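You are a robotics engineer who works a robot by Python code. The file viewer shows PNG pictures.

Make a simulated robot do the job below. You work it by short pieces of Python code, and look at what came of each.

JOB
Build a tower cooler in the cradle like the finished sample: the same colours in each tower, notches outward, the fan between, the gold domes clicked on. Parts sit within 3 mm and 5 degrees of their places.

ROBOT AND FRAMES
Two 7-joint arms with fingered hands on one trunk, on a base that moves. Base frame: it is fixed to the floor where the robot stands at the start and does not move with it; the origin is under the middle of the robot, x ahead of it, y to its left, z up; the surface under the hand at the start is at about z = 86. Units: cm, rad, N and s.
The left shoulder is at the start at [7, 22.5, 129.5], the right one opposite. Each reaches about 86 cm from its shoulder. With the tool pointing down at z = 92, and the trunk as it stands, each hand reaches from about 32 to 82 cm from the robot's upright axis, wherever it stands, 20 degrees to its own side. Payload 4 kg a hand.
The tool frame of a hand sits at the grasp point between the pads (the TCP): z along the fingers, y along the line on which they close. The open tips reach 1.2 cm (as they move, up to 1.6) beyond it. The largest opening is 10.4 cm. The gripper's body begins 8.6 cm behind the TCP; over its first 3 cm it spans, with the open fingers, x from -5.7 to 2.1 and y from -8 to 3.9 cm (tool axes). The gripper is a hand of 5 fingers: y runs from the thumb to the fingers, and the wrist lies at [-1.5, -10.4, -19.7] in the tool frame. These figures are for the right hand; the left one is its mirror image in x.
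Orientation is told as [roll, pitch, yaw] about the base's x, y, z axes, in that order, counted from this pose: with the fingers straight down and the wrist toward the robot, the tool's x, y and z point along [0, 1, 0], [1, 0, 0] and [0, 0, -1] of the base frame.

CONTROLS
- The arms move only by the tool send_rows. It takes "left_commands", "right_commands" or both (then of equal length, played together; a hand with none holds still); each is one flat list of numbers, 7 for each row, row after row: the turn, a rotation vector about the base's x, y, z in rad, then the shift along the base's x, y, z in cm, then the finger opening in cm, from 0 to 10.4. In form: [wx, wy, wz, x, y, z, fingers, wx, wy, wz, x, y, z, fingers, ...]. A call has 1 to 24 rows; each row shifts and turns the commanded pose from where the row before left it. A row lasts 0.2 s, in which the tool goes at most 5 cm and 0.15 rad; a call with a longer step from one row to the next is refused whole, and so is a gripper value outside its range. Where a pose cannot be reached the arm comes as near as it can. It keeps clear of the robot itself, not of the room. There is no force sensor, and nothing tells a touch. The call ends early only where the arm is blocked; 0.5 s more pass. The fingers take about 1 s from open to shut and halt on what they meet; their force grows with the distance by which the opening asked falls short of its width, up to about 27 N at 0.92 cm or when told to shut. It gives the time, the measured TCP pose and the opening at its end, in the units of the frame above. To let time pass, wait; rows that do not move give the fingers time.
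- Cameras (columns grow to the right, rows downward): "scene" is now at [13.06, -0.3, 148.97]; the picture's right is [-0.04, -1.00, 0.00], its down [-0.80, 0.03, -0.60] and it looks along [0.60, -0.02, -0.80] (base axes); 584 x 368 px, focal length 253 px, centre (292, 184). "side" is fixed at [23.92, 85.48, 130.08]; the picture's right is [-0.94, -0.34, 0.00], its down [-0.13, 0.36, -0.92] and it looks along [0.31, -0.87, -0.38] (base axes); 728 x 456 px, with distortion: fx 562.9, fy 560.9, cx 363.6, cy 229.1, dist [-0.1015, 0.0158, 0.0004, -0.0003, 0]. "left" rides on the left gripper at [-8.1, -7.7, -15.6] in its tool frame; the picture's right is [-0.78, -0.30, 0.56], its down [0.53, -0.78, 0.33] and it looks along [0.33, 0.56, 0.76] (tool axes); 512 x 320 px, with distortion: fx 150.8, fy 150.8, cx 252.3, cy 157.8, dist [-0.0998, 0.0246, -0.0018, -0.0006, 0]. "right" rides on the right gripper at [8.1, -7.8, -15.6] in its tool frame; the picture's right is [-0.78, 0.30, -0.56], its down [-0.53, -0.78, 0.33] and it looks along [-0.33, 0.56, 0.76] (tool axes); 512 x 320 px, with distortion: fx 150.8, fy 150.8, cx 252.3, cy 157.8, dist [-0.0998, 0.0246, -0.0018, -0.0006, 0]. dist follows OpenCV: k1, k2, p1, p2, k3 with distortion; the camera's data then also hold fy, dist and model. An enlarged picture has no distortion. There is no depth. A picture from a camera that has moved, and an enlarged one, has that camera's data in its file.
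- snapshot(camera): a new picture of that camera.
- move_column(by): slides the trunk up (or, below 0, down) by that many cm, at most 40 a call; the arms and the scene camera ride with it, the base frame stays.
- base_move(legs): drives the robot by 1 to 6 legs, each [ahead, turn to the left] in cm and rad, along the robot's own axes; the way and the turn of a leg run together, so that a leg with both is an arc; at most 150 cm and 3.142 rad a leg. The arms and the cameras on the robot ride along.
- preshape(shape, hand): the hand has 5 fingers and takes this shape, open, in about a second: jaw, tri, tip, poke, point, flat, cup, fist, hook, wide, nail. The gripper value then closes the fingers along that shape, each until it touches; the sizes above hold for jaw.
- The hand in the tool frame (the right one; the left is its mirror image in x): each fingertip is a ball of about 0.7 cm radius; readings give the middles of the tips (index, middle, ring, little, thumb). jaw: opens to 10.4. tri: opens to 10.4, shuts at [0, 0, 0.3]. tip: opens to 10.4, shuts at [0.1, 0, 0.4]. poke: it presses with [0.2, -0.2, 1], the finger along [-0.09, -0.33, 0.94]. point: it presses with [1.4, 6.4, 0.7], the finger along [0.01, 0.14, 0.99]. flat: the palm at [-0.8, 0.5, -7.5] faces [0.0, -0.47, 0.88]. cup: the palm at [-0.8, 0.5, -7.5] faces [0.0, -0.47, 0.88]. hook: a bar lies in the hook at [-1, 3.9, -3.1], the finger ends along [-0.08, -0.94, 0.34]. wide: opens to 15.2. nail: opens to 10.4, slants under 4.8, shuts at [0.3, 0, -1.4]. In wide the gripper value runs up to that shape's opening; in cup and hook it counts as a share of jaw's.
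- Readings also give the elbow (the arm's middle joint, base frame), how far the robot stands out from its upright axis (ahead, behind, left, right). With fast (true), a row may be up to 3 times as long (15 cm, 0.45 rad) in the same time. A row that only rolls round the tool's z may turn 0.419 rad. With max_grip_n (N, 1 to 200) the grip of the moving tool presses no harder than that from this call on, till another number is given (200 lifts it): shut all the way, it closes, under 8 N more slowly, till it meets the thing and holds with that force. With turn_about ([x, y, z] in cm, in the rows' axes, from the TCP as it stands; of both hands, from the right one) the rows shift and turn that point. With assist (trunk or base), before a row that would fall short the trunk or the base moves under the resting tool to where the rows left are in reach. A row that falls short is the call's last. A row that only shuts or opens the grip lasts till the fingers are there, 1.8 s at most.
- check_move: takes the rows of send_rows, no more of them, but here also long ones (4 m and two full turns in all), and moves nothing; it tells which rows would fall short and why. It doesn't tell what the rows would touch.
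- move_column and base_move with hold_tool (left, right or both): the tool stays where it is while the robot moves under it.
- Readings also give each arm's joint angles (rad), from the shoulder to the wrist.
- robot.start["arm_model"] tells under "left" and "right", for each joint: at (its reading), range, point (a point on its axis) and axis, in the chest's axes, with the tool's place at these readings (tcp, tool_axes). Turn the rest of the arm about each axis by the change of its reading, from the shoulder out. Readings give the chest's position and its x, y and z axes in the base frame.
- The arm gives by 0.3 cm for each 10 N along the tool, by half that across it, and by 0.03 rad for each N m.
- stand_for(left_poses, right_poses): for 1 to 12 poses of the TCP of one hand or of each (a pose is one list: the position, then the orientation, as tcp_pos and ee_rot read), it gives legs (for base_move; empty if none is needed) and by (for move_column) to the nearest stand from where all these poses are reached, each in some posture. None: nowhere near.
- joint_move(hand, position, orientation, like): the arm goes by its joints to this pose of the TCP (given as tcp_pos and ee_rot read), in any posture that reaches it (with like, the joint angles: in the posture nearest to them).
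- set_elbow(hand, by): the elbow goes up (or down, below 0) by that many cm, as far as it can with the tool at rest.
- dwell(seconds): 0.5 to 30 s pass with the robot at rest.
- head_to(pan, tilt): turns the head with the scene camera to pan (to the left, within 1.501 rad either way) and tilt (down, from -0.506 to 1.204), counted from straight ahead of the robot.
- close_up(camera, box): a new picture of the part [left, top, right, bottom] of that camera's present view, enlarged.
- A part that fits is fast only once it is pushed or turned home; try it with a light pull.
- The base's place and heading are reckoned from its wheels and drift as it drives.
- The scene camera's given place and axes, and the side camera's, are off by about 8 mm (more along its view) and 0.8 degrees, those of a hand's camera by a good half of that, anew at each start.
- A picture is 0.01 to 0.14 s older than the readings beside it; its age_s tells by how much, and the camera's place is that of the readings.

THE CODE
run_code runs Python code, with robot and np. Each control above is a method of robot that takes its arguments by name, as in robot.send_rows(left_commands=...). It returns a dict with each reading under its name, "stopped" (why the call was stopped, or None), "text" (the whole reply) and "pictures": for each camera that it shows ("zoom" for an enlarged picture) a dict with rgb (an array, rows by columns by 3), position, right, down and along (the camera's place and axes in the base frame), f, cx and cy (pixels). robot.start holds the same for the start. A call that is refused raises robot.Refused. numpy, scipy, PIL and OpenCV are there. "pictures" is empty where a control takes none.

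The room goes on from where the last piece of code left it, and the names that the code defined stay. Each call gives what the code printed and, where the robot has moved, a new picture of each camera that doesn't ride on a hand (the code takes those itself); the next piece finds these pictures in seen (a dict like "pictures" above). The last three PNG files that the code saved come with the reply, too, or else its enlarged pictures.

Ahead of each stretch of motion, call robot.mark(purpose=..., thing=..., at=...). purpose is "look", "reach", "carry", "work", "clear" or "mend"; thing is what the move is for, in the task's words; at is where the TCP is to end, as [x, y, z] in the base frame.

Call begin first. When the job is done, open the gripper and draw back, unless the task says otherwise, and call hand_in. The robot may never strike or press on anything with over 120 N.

Request:
begin()

```text
The code runs in /workdir/runs/start0.
time: 0.0
left_tcp_pos: [50.08, 34.83, 115.56]
left_ee_rot: [0.0, -0.001, -0.001]
left_gripper_width: 10.37
left_shape: jaw
left_fingertips: [[-0.58, 5.83, 0.31], [1.1, 5.93, 0.38], [2.75, 5.93, 0.04], [4.32, 5.7, -1.88], [0.0, -5.87, 0.2]]
left_joint angles: [0.614, 0.833, -0.035, 2.077, 0.874, -1.85, 0.405]
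left_elbow: [21.63, 47.06, 112.58]
right_tcp_pos: [53.23, -6.32, 115.32]
right_ee_rot: [0.0, 0.002, -0.001]
right_gripper_width: 10.38
right_shape: jaw
right_fingertips: [[0.52, 5.83, 0.31], [-1.03, 5.88, 0.36], [-2.82, 5.93, -0.03], [-4.35, 5.64, -1.84], [-0.05, -5.89, 0.21]]
right_joint angles: [1.065, 0.291, -0.787, 1.958, 0.552, -2.011, 0.949]
right_elbow: [35.83, -30.38, 115.06]
trunk travel left (down, up): [-79.0, 15.0]
robot x, y, heading: [-0.1, -0.02, 0.003]
stands out: [60.8, 27.0, 54.8, 37.9]
chest position: [0.03, 0.05, 129.53]
chest axes: [[1.0, 0.0, -0.0002], [0.0, 1.0, -0.0001], [0.0002, 0.0001, 1.0]]
head pan, tilt: [-0.038, 0.925]
at 0 s; pictures: scene, side
```

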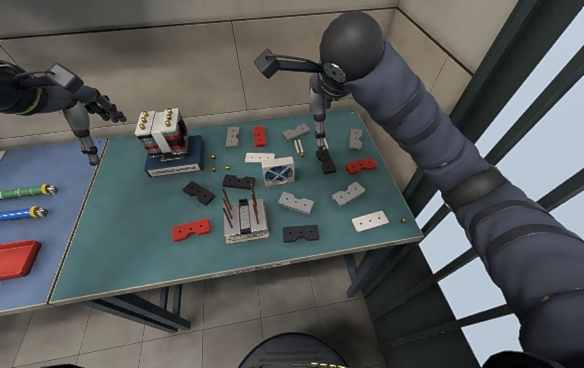

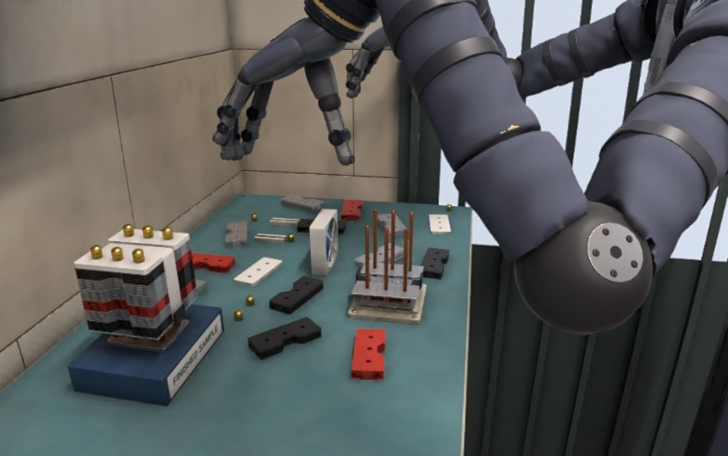

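```python
import json
from PIL import Image
print(robot.start.keys())
print(robot.start['text'][:3000])
print(robot.start['arm_model'])
def save(p,name,scale=1):
    im=Image.fromarray(p['rgb'] if isinstance(p,dict) else p)
    if scale!=1: im=im.resize((int(im.width*scale),int(im.height*scale)),Image.LANCZOS)
    im.save(name)
r=robot.close_up(camera='scene',box=[120,95,230,185]); z1=r['pictures']['zoom']; save(z1,'a.png')
print({k:v for k,v in z1.items() if k!='rgb'}, z1['rgb'].shape)
r=robot.close_up(camera='scene',box=[200,140,320,255]); z2=r['pictures']['zoom']; save(z2,'b.png')
r=robot.close_up(camera='side',box=[55,205,245,405]); z3=r['pictures']['zoom']; save(z3,'c.png')
print(r['text'])
```

```text
dict_keys(['stopped', 'text', 'time', 'left_tcp_pos', 'left_ee_rot', 'left_gripper_width', 'left_shape', 'left_fingertips', 'left_joint angles', 'left_elbow', 'right_tcp_pos', 'right_ee_rot', 'right_gripper_width', 'right_shape', 'right_fingertips', 'right_joint angles', 'right_elbow', 'trunk travel left (down, up)', 'robot x, y, heading', 'stands out', 'chest position', 'chest axes', 'head pan, tilt', 'pictures', 'arm_model'])
time: 0.0
left_tcp_pos: [50.08, 34.83, 115.56]
left_ee_rot: [0.0, -0.001, -0.001]
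left_gripper_width: 10.37
left_shape: jaw
left_fingertips: [[-0.58, 5.83, 0.31], [1.1, 5.93, 0.38], [2.75, 5.93, 0.04], [4.32, 5.7, -1.88], [0.0, -5.87, 0.2]]
left_joint angles: [0.614, 0.833, -0.035, 2.077, 0.874, -1.85, 0.405]
left_elbow: [21.63, 47.06, 112.58]
right_tcp_pos: [53.23, -6.32, 115.32]
right_ee_rot: [0.0, 0.002, -0.001]
right_gripper_width: 10.38
right_shape: jaw
right_fingertips: [[0.52, 5.83, 0.31], [-1.03, 5.88, 0.36], [-2.82, 5.93, -0.03], [-4.35, 5.64, -1.84], [-0.05, -5.89, 0.21]]
right_joint angles: [1.065, 0.291, -0.787, 1.958, 0.552, -2.011, 0.949]
right_elbow: [35.83, -30.38, 115.06]
trunk travel left (down, up): [-79.0, 15.0]
robot x, y, heading: [-0.1, -0.02, 0.003]
stands out: [60.8, 27.0, 54.8, 37.9]
chest position: [0.03, 0.05, 129.53]
chest axes: [[1.0, 0.0, -0.0002], [0.0, 1.0, -0.0001], [0.0002, 0.0001, 1.0]]
head pan, tilt: [-0.038, 0.925]
{'left': {'at': [0.61418, 0.83217, -0.03491, 2.07677, 0.87476, -1.85057, 0.40527], 'range': [[-1.15192, 2.96706], [-0.40143, 2.56563], [-2.56563, 2.56563], [0.03491, 2.51327], [-2.86234, 2.86234], [-2.00713, 2.00713], [-3.00197, 3.00197]], 'point': [[6.98, 15.48, 0.01], [6.98, 22.48, 0.01], [10.82, 29.8, -5.44], [21.45, 46.84, -17.03], [28.28, 44.35, -9.99], [39.65, 36.36, 5.86], [42.96, 36.36, 1.47]], 'axis': [[0.0, -1.0, -0.0001], [0.8171, -0.0001, 0.5765], [-0.3882, -0.7394, 0.5501], [0.3975, -0.6728, -0.624], [-0.5391, 0.379, -0.7521], [-0.3149, -0.919, -0.2374], [-0.6019, 0.0, 0.7986]], 'slides': [False, False, False, False, False, False, False], 'tcp': [50.09, 34.86, -13.86], 'tool_axes': [[0.0, 1.0, 0.0], [1.0, 0.0, 0.0001], [0.0001, 0.0, -1.0]]}, 'right': {'at': [1.065, 0.29217, -0.78627, 1.95826, 0.55117, -2.00992, 0.95033], 'range': [[-1.15192, 2.96706], [-0.40143, 2.56563], [-2.56563, 2.56563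], [0.03491, 2.51327], [-2.86234, 2.86234], [-2.00713, 2.00713], [-3.00197, 3.00197]], 'point': [[6.98, -15.52, 0.01], [6.98, -22.52, 0.01], [15.27, -25.37, -4.59], [35.66, -30.66, -14.26], [39.25, -23.38, -8.22], [42.73, -7.86, 5.61], [46.04, -7.86, 1.22]], 'axis': [[0.0, -1.0, -0.0001], [-0.4843, 0.0001, -0.8749], [0.8378, -0.2879, -0.4638], [0.1648, -0.6766, 0.7176], [0.1653, 0.7362, 0.6562], [0.6496, -0.5819, 0.4892], [0.6014, -0.0004, -0.799]], 'slides': [False, False, False, False, False, False, False], 'tcp': [53.17, -6.37, -14.12], 'tool_axes': [[0.0007, 1.0, 0.0], [1.0, -0.0007, -0.0006], [-0.0006, 0.0, -1.0]]}}
{'position': array([ 13.06,  -0.3 , 148.97]), 'right': array([-3.910e-02, -9.992e-01,  1.000e-04]), 'down': array([-0.7984,  0.0311, -0.6013]), 'along': array([ 0.6008, -0.0236, -0.799 ]), 'f': 1033.7, 'cx': 770.4, 'cy': 363.9, 'age_s': 0.096} (368, 584, 3)
2.17 times; it has an f, cx and cy of its own
at 0 s; pictures: a.png, b.png, c.png
```

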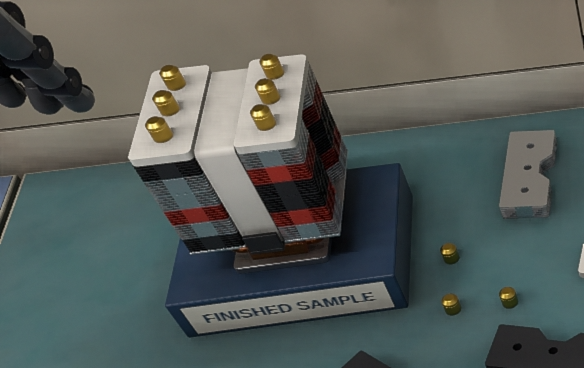

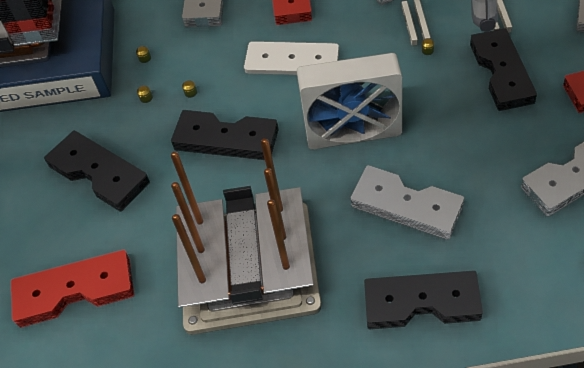

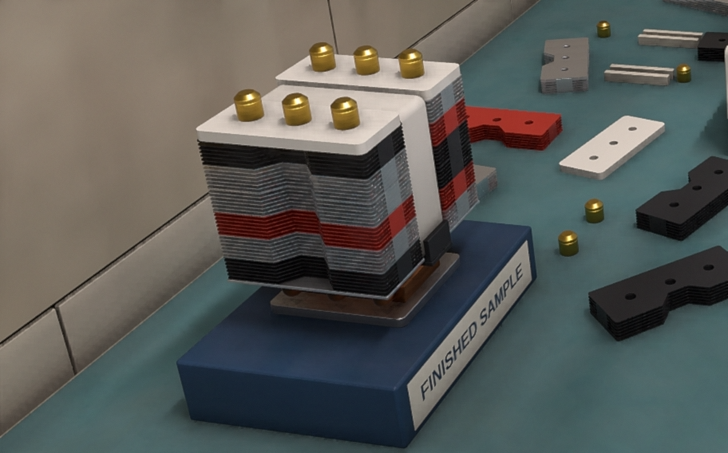

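```python
def cu(cam,box,name=None,scale=1):
    r=robot.close_up(camera=cam,box=box); z=r['pictures']['zoom']
    if name: save(z,name,scale)
    return z
a=cu('scene',[130,105,200,170],'a.png',2)
b=cu('side',[140,220,215,340],'b.png',2)
c=cu('side',[300,195,460,335],'c.png',2)
```

```text
at 0 s; pictures: a.png, b.png, c.png
```

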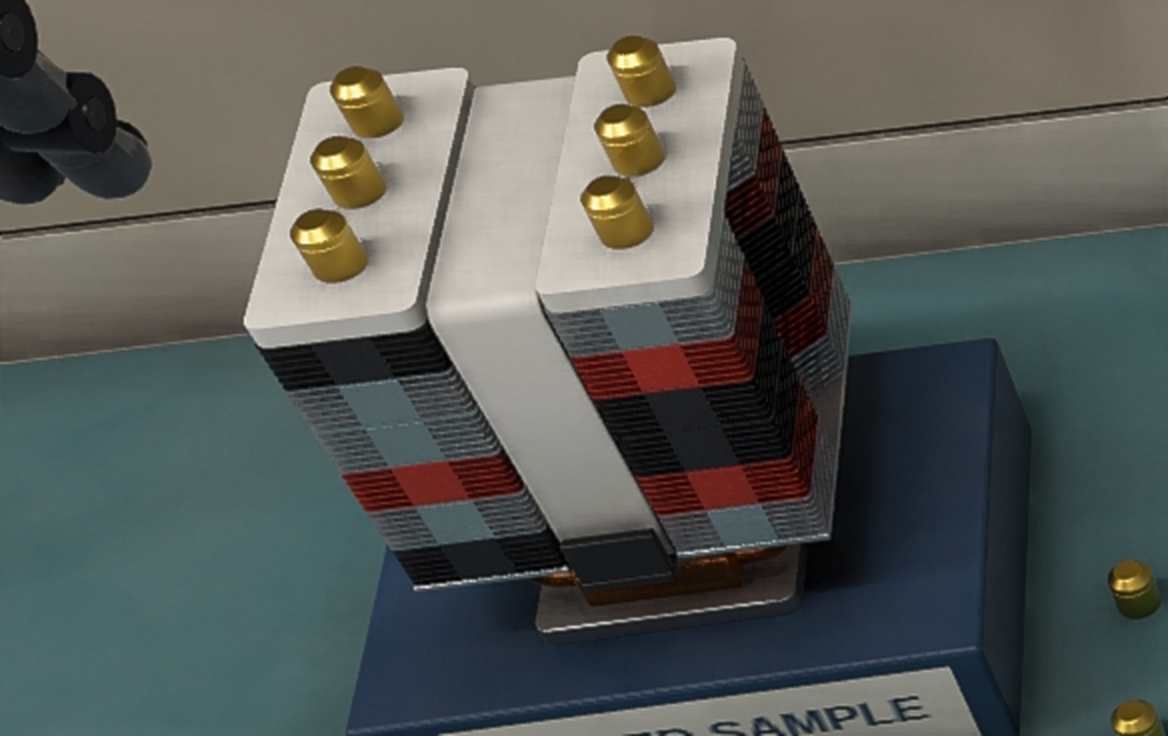

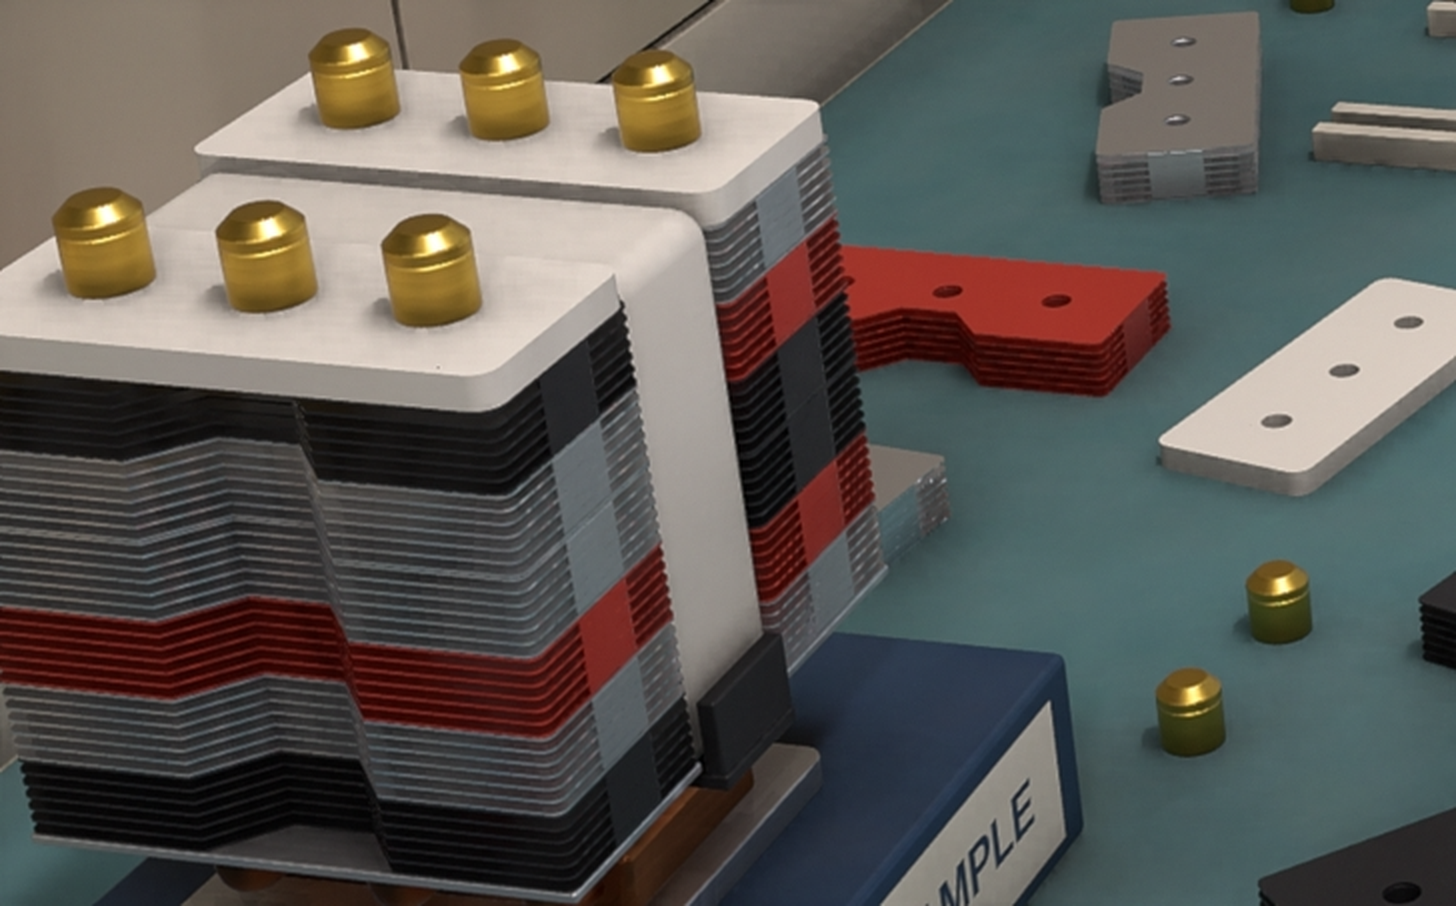

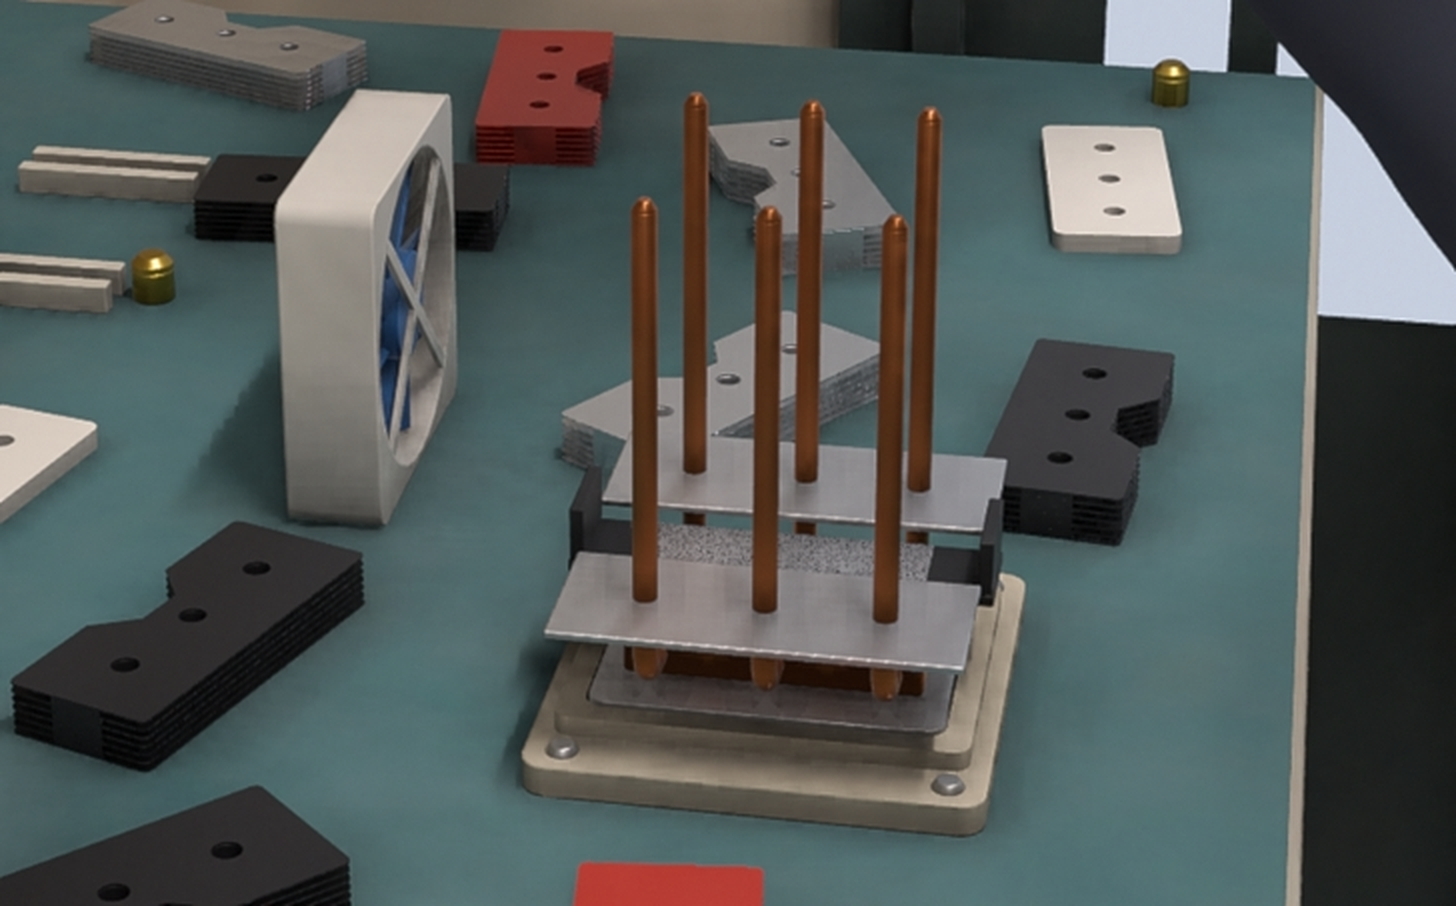

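```python
a=cu('scene',[270,110,420,240],'a.png',2)
hl=robot.snapshot(camera='left')['pictures']['left']; save(hl,'b.png',2)
hr=robot.snapshot(camera='right')['pictures']['right']; save(hr,'c.png',2)
print({k:v for k,v in hl.items() if k!='rgb'})
print({k:v for k,v in hr.items() if k!='rgb'})
```

```text
{'position': array([ 42.34,  26.77, 131.28]), 'right': array([-0.2971, -0.7758, -0.5566]), 'down': array([-0.7766,  0.5355, -0.3318]), 'along': array([ 0.5555,  0.3336, -0.7616]), 'f': 150.8, 'cx': 252.3, 'cy': 157.8, 'fy': 150.8, 'dist': array([-0.0998,  0.0246, -0.0018, -0.0006,  0.    ]), 'model': 'radial', 'age_s': 0.092}
{'position': array([ 45.45,   1.58, 130.77]), 'right': array([ 0.2966, -0.7761,  0.5565]), 'down': array([-0.7775, -0.5347, -0.3312]), 'along': array([ 0.5545, -0.3344, -0.762 ]), 'f': 150.8, 'cx': 252.3, 'cy': 157.8, 'fy': 150.8, 'dist': array([-0.0998,  0.0246, -0.0018, -0.0006,  0.    ]), 'model': 'radial', 'age_s': 0.083}
at 0 s; pictures: a.png, b.png, c.png
```

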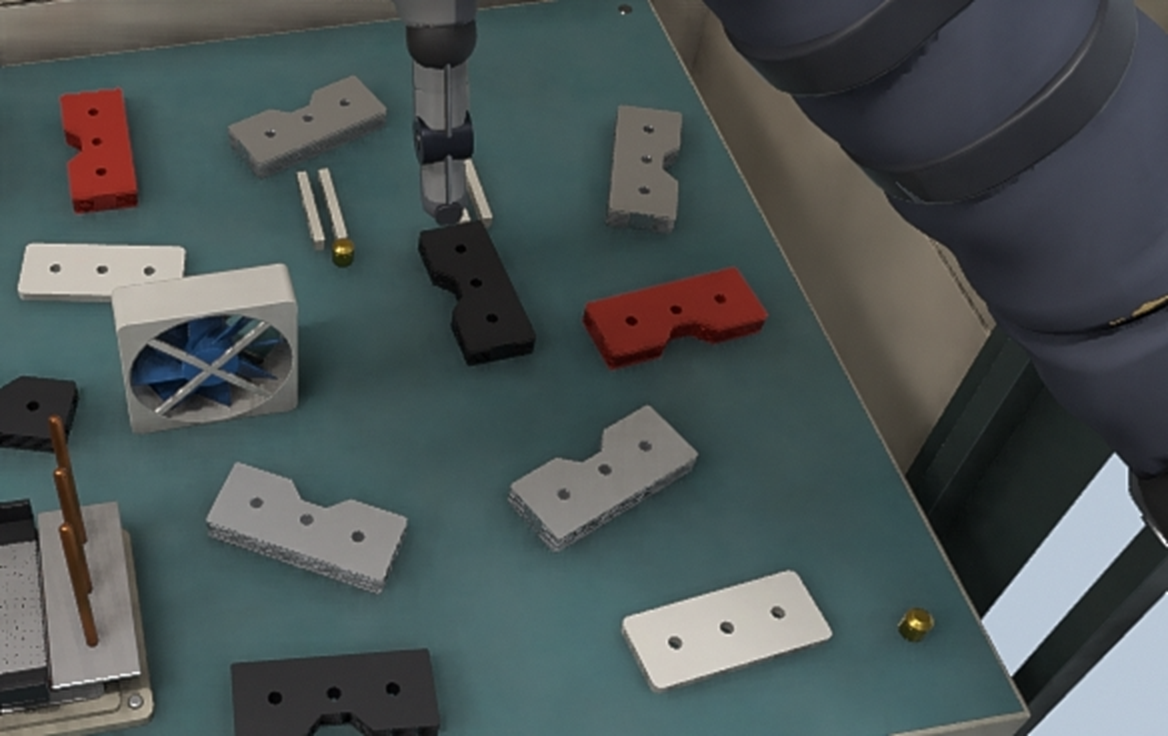

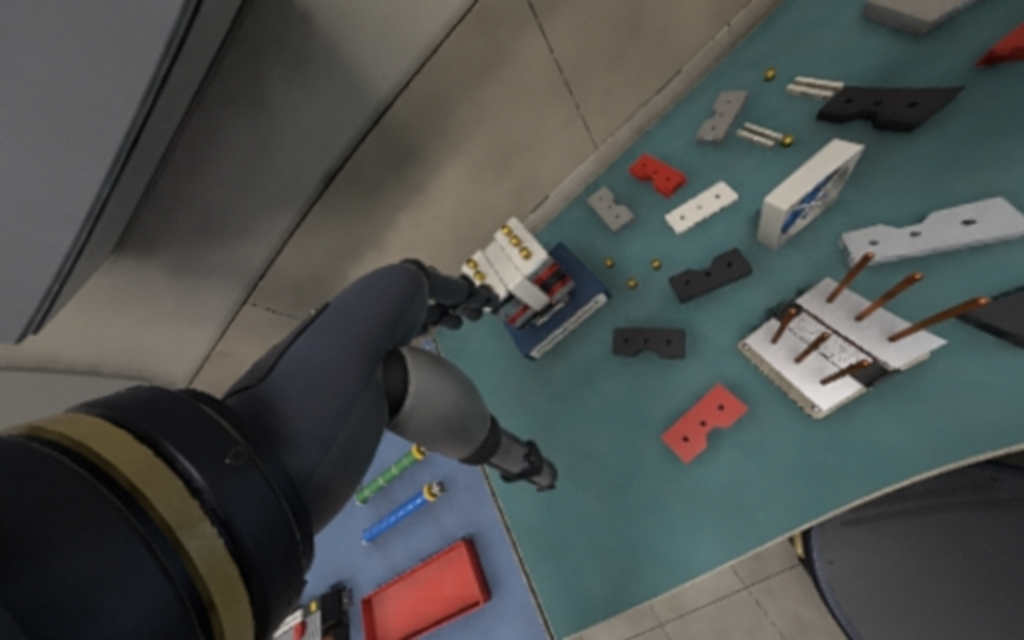

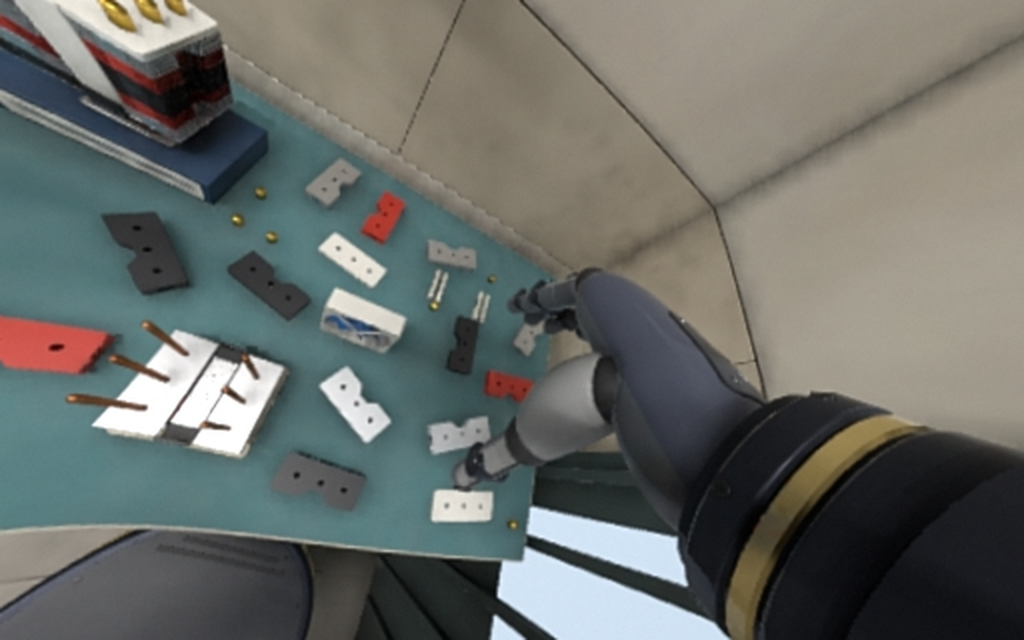

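```python
import time, cv2, pickle
from scipy.spatial.transform import Rotation as Rot
np.set_printoptions(precision=3,suppress=True,linewidth=160)
S0=robot.start['pictures']
def Rcam(p): return np.array([p['right'],p['down'],p['along']],float).T
def ray0(p,uv):
    u,v=uv
    if 'dist' in p and p['dist'] is not None:
        K=np.array([[p['f'],0,p['cx']],[0,p.get('fy',p['f']),p['cy']],[0,0,1.]])
        xy=cv2.undistortPointsIter(np.array([[[u,v]]],float),K,np.array(p['dist'],float),None,None,(3,100,1e-9))[0,0]
    else: xy=np.array([(u-p['cx'])/p['f'],(v-p['cy'])/p.get('fy',p['f'])])
    d=Rcam(p)@np.array([xy[0],xy[1],1.]); return np.array(p['position'],float),d/np.linalg.norm(d)
def onz0(p,uv,z):
    o,d=ray0(p,uv); return o+d*(z-o[2])/d[2]
sc=S0['scene']
for n,uv in dict(A=(198,192),B=(238,180),C=(300,232),D=(325,160),E=(191,228),F=(259,135),G=(360,164),H=(233,135),I=(296,130),J=(355,137),K=(296,202),L=(348,192),W1=(260,157),W2=(370,220),cradle=(246,225),fan=(279,180),d1=(213,156),d2=(213,169),d3=(228,167),d4=(301,155),d5=(403,220),tFR=(422,238),tBR=(354,110),tFL=(48,304),tBL=(106,138),sample=(175,162)).items():
    print(n,onz0(sc,uv,87 if len(n)==1 else 86))
a=cu('scene',[280,115,340,175],'a.png',2)
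b=cu('side',[225,190,345,265],'b.png',2)
c=cu('left',[340,20,470,130],'c.png',2)
for z in (a,b,c): print({k:v for k,v in z.items() if k!='rgb'}, z['rgb'].shape)
```

```text
A [57.759 26.132 87.   ]
B [61.865 14.562 87.   ]
C [43.46  -3.647 87.   ]
D [ 69.149 -13.413  87.   ]
E [45.801 25.828 87.   ]
F [82.13   8.853 87.   ]
G [ 66.951 -24.616  87.   ]
H [82.494 18.185 87.   ]
I [84.287 -4.556 87.   ]
J [ 79.747 -25.405  87.   ]
K [53.057 -3.038 87.   ]
L [ 56.005 -18.782  87.   ]
W1 [72.279  8.232 86.   ]
W2 [ 46.876 -23.611  86.   ]
cradle [46.663 11.167 86.   ]
fan [62.148  1.877 86.   ]
d1 [73.366 24.22  86.   ]
d2 [67.537 23.359 86.   ]
d3 [68.21  18.566 86.   ]
d4 [72.664 -5.712 86.   ]
d5 [ 46.513 -32.896  86.   ]
tFR [ 40.909 -36.34   86.   ]
tBR [ 96.444 -28.376  86.   ]
tFL [28.13  55.183 86.   ]
tBL [83.808 64.154 86.   ]
sample [71.11  36.479 86.   ]
{'position': array([ 13.06,  -0.3 , 148.97]), 'right': array([-0.039, -0.999,  0.   ]), 'down': array([-0.798,  0.031, -0.601]), 'along': array([ 0.601, -0.024, -0.799]), 'f': 1550.5, 'cx': 181.6, 'cy': 423.2, 'age_s': 0.096} (368, 584, 3)
{'position': array([ 23.92,  85.48, 130.08]), 'right': array([-0.942, -0.335,  0.   ]), 'down': array([-0.128,  0.359, -0.925]), 'along': array([ 0.31 , -0.871, -0.381]), 'f': 3369.4, 'cx': 837.0, 'cy': 236.2, 'age_s': 0.106} (453, 728, 3)
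{'position': array([ 42.34,  26.77, 131.28]), 'right': array([-0.297, -0.776, -0.557]), 'down': array([-0.777,  0.535, -0.332]), 'along': array([ 0.555,  0.334, -0.762]), 'f': 391.4, 'cx': -174.8, 'cy': 394.5, 'age_s': 0.092} (320, 512, 3)
at 0 s; pictures: a.png, b.png, c.png
```

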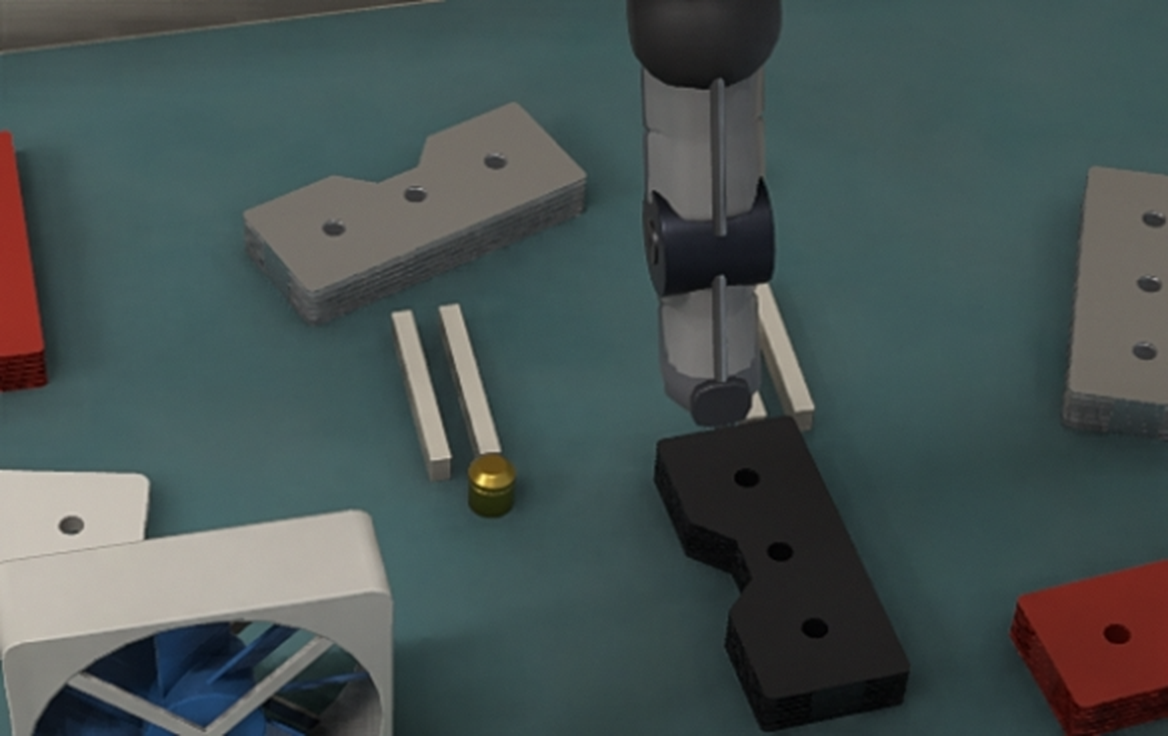

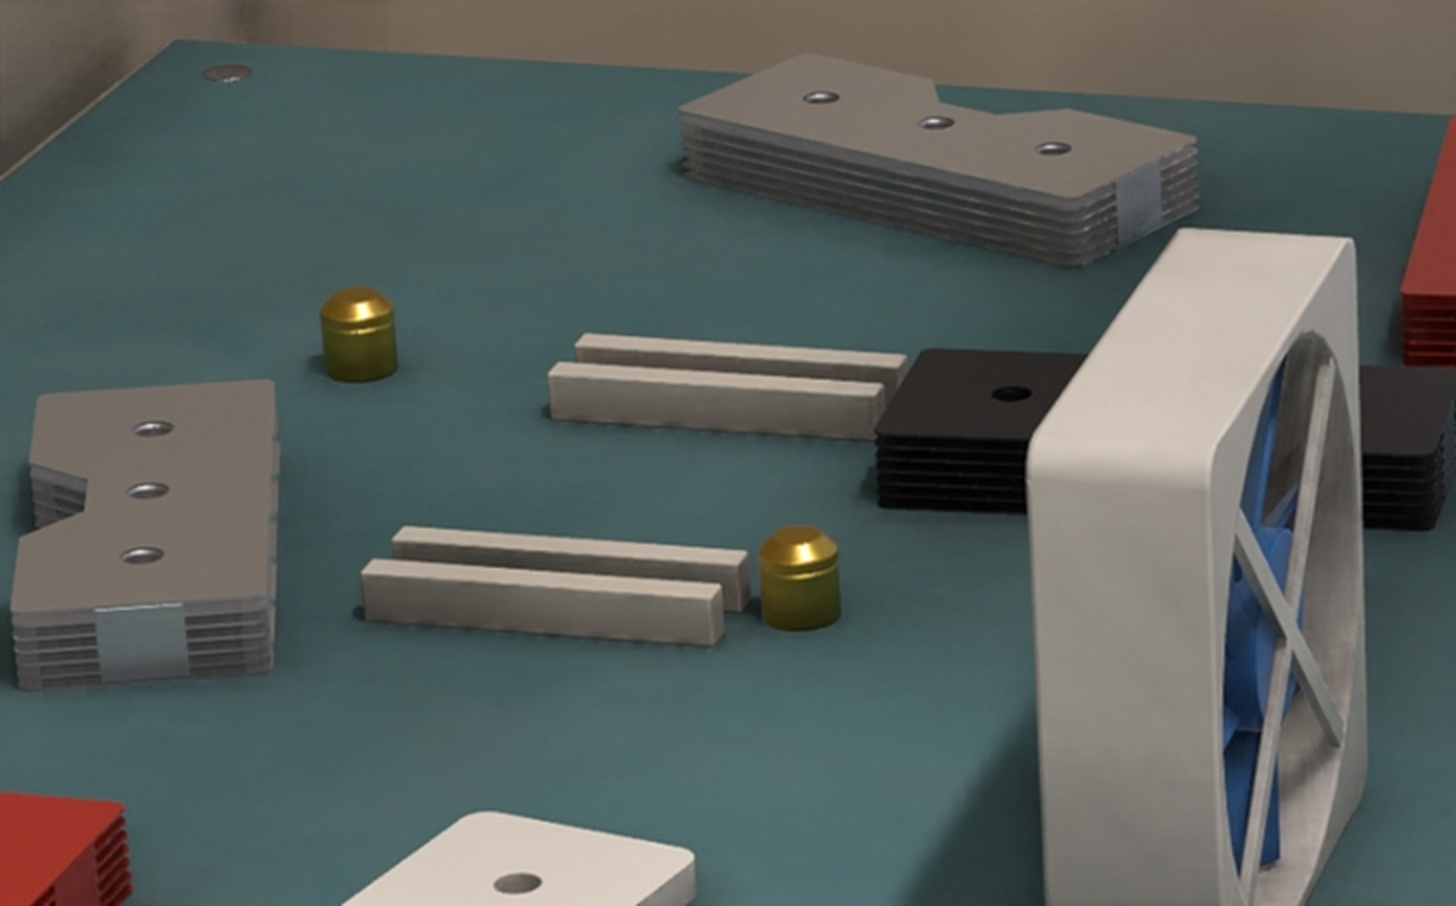

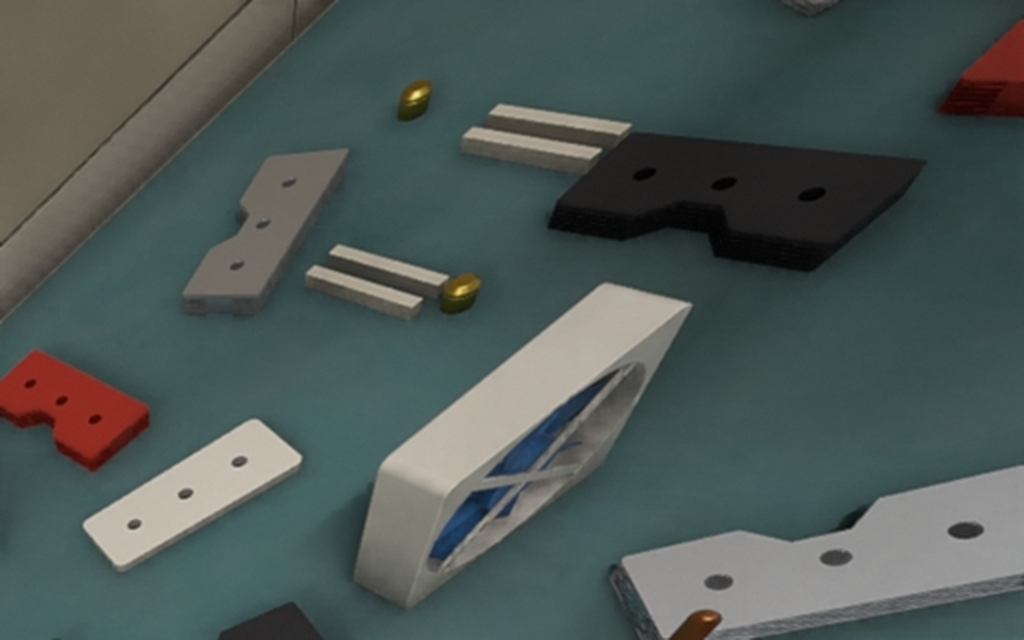

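```python
from scipy.optimize import least_squares
from scipy import ndimage as ndi
CAL={c:np.zeros(6) for c in ('scene','side','left','right')}   # rotvec, shift in the camera frame
SIZE={'scene':(584,368),'side':(728,456),'left':(512,320),'right':(512,320)}
def pose(p,cal=None):
    c=(cal or CAL)[p['cam']]
    R=p['R0']
    return R@Rot.from_rotvec(c[:3]).as_matrix(), p['t0']+R@c[3:6]
def prep(p,cam):
    p=dict(p); p['cam']=cam
    U,_,Vt=np.linalg.svd(Rcam(p)); p['R0']=U@Vt; p['t0']=np.array(p['position'],float)
    p.setdefault('fy',p['f']); p['stop']=STOP
    return p
STOP=0
def proj(p,P,cal=None,Rt=None):
    R,t=Rt if Rt is not None else pose(p,cal)
    Q=(np.asarray(P,float)-t)@R
    x=Q[...,0]/Q[...,2]; y=Q[...,1]/Q[...,2]
    if p.get('dist') is not None:
        k1,k2,p1,p2,k3=p['dist']; r2=x*x+y*y; g=1+k1*r2+k2*r2*r2
        x,y=x*g+2*p1*x*y+p2*(r2+2*x*x), y*g+p1*(r2+2*y*y)+2*p2*x*y
    return np.stack([p['f']*x+p['cx'],p['fy']*y+p['cy']],-1)
def ray(p,uv,cal=None):
    R,t=pose(p,cal)
    if p.get('dist') is not None:
        K=np.array([[p['f'],0,p['cx']],[0,p['fy'],p['cy']],[0,0,1.]])
        xy=cv2.undistortPointsIter(np.array([[uv]],float),K,np.array(p['dist'],float),None,None,(3,100,1e-9))[0,0]
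    else: xy=np.array([(uv[0]-p['cx'])/p['f'],(uv[1]-p['cy'])/p['fy']])
    d=R@np.array([xy[0],xy[1],1.]); return t,d/np.linalg.norm(d)
def onz(p,uv,z):
    o,d=ray(p,uv); return o+d*(z-o[2])/d[2]
def tri(obs):
    A=np.zeros((3,3)); b=np.zeros(3); rs=[]
    for p,uv in obs:
        o,d=ray(p,uv); M=np.eye(3)-np.outer(d,d); A+=M; b+=M@o; rs.append((o,M))
    X=np.linalg.solve(A,b); return X,[round(float(np.linalg.norm(M@(X-o))),3) for o,M in rs]
BASE={}
def snap(cam):
    BASE[cam]=prep(robot.snapshot(camera=cam)['pictures'][cam],cam); return BASE[cam]
def look(cam,P,rad=6,zmax=6):
    b=BASE[cam]; W,H=SIZE[cam]; P=np.asarray(P,float)
    if P.ndim==1: pts=P+rad*np.array([[1,0,0],[-1,0,0],[0,1,0],[0,-1,0],[0,0,.3],[0,0,-.3]])
    else: pts=P
    R,t=pose(b)
    if (((pts-t)@R)[:,2]<0.5).any(): return None
    uv=proj(b,pts); lo=uv.min(0); hi=uv.max(0); c=(lo+hi)/2
    if not(0<c[0]<W and 0<c[1]<H): return None
    s=min(1,max((hi[0]-lo[0])/W,(hi[1]-lo[1])/H,1/zmax)); w,h=W*s/2,H*s/2
    c=np.clip(c,[w,h],[W-w,H-h])
    z=robot.close_up(camera=cam,box=[float(max(0,c[0]-w)),float(max(0,c[1]-h)),float(min(W,c[0]+w)),float(min(H,c[1]+h))])['pictures']['zoom']
    return prep(z,cam)
def rect(p,C,half=6,ppc=30,z=None):
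    n=int(2*half*ppc); g=(np.arange(n)-(n-1)/2)/ppc
    X=C[0]-g[:,None]+0*g[None,:]; Y=C[1]-g[None,:]+0*g[:,None]
    uv=proj(p,np.stack([X,Y,np.full_like(X,C[2] if z is None else z)],-1)).astype(np.float32)
    return cv2.remap(p['rgb'],uv[...,0],uv[...,1],cv2.INTER_CUBIC)
def grid(ims,nc):
    h=max(i.shape[0] for i in ims); w=max(i.shape[1] for i in ims); nr=-(-len(ims)//nc)
    G=np.zeros((nr*h,nc*w,3),np.uint8)
    for k,i in enumerate(ims): G[k//nc*h:k//nc*h+i.shape[0],k%nc*w:k%nc*w+i.shape[1]]=i
    return G
for c in SIZE: snap(c)
P0=dict(A=(57.76,26.13),B=(61.87,14.56),C=(43.46,-3.65),D=(69.15,-13.41),E=(45.8,25.83),F=(82.13,8.85),G=(66.95,-24.6),H=(82.5,18.2),I=(84.3,-4.56),J=(79.75,-25.4),K=(53.06,-3.04),L=(56.0,-18.78),W1=(71.6,8.2),W2=(46.4,-23.4))
V0={}
for n,xy in P0.items():
    for c in SIZE:
        V0[n,c]=look(c,[*xy,87],rad=7)
for c,f in (('scene','a.png'),('side','b.png'),('left','c.png')):
    ims=[]
    for n,xy in P0.items():
        p=V0[n,c]
        im=rect(p,[*xy,87.2 if len(n)==1 else 86.5],half=7,ppc=20) if p else np.zeros((280,280,3),np.uint8)
        im=np.ascontiguousarray(im); cv2.putText(im,n,(5,20),0,0.7,(255,255,0),2); ims.append(im)
    save(grid(ims,5),f)
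```

```text
at 0 s; pictures: a.png, b.png, c.png
```

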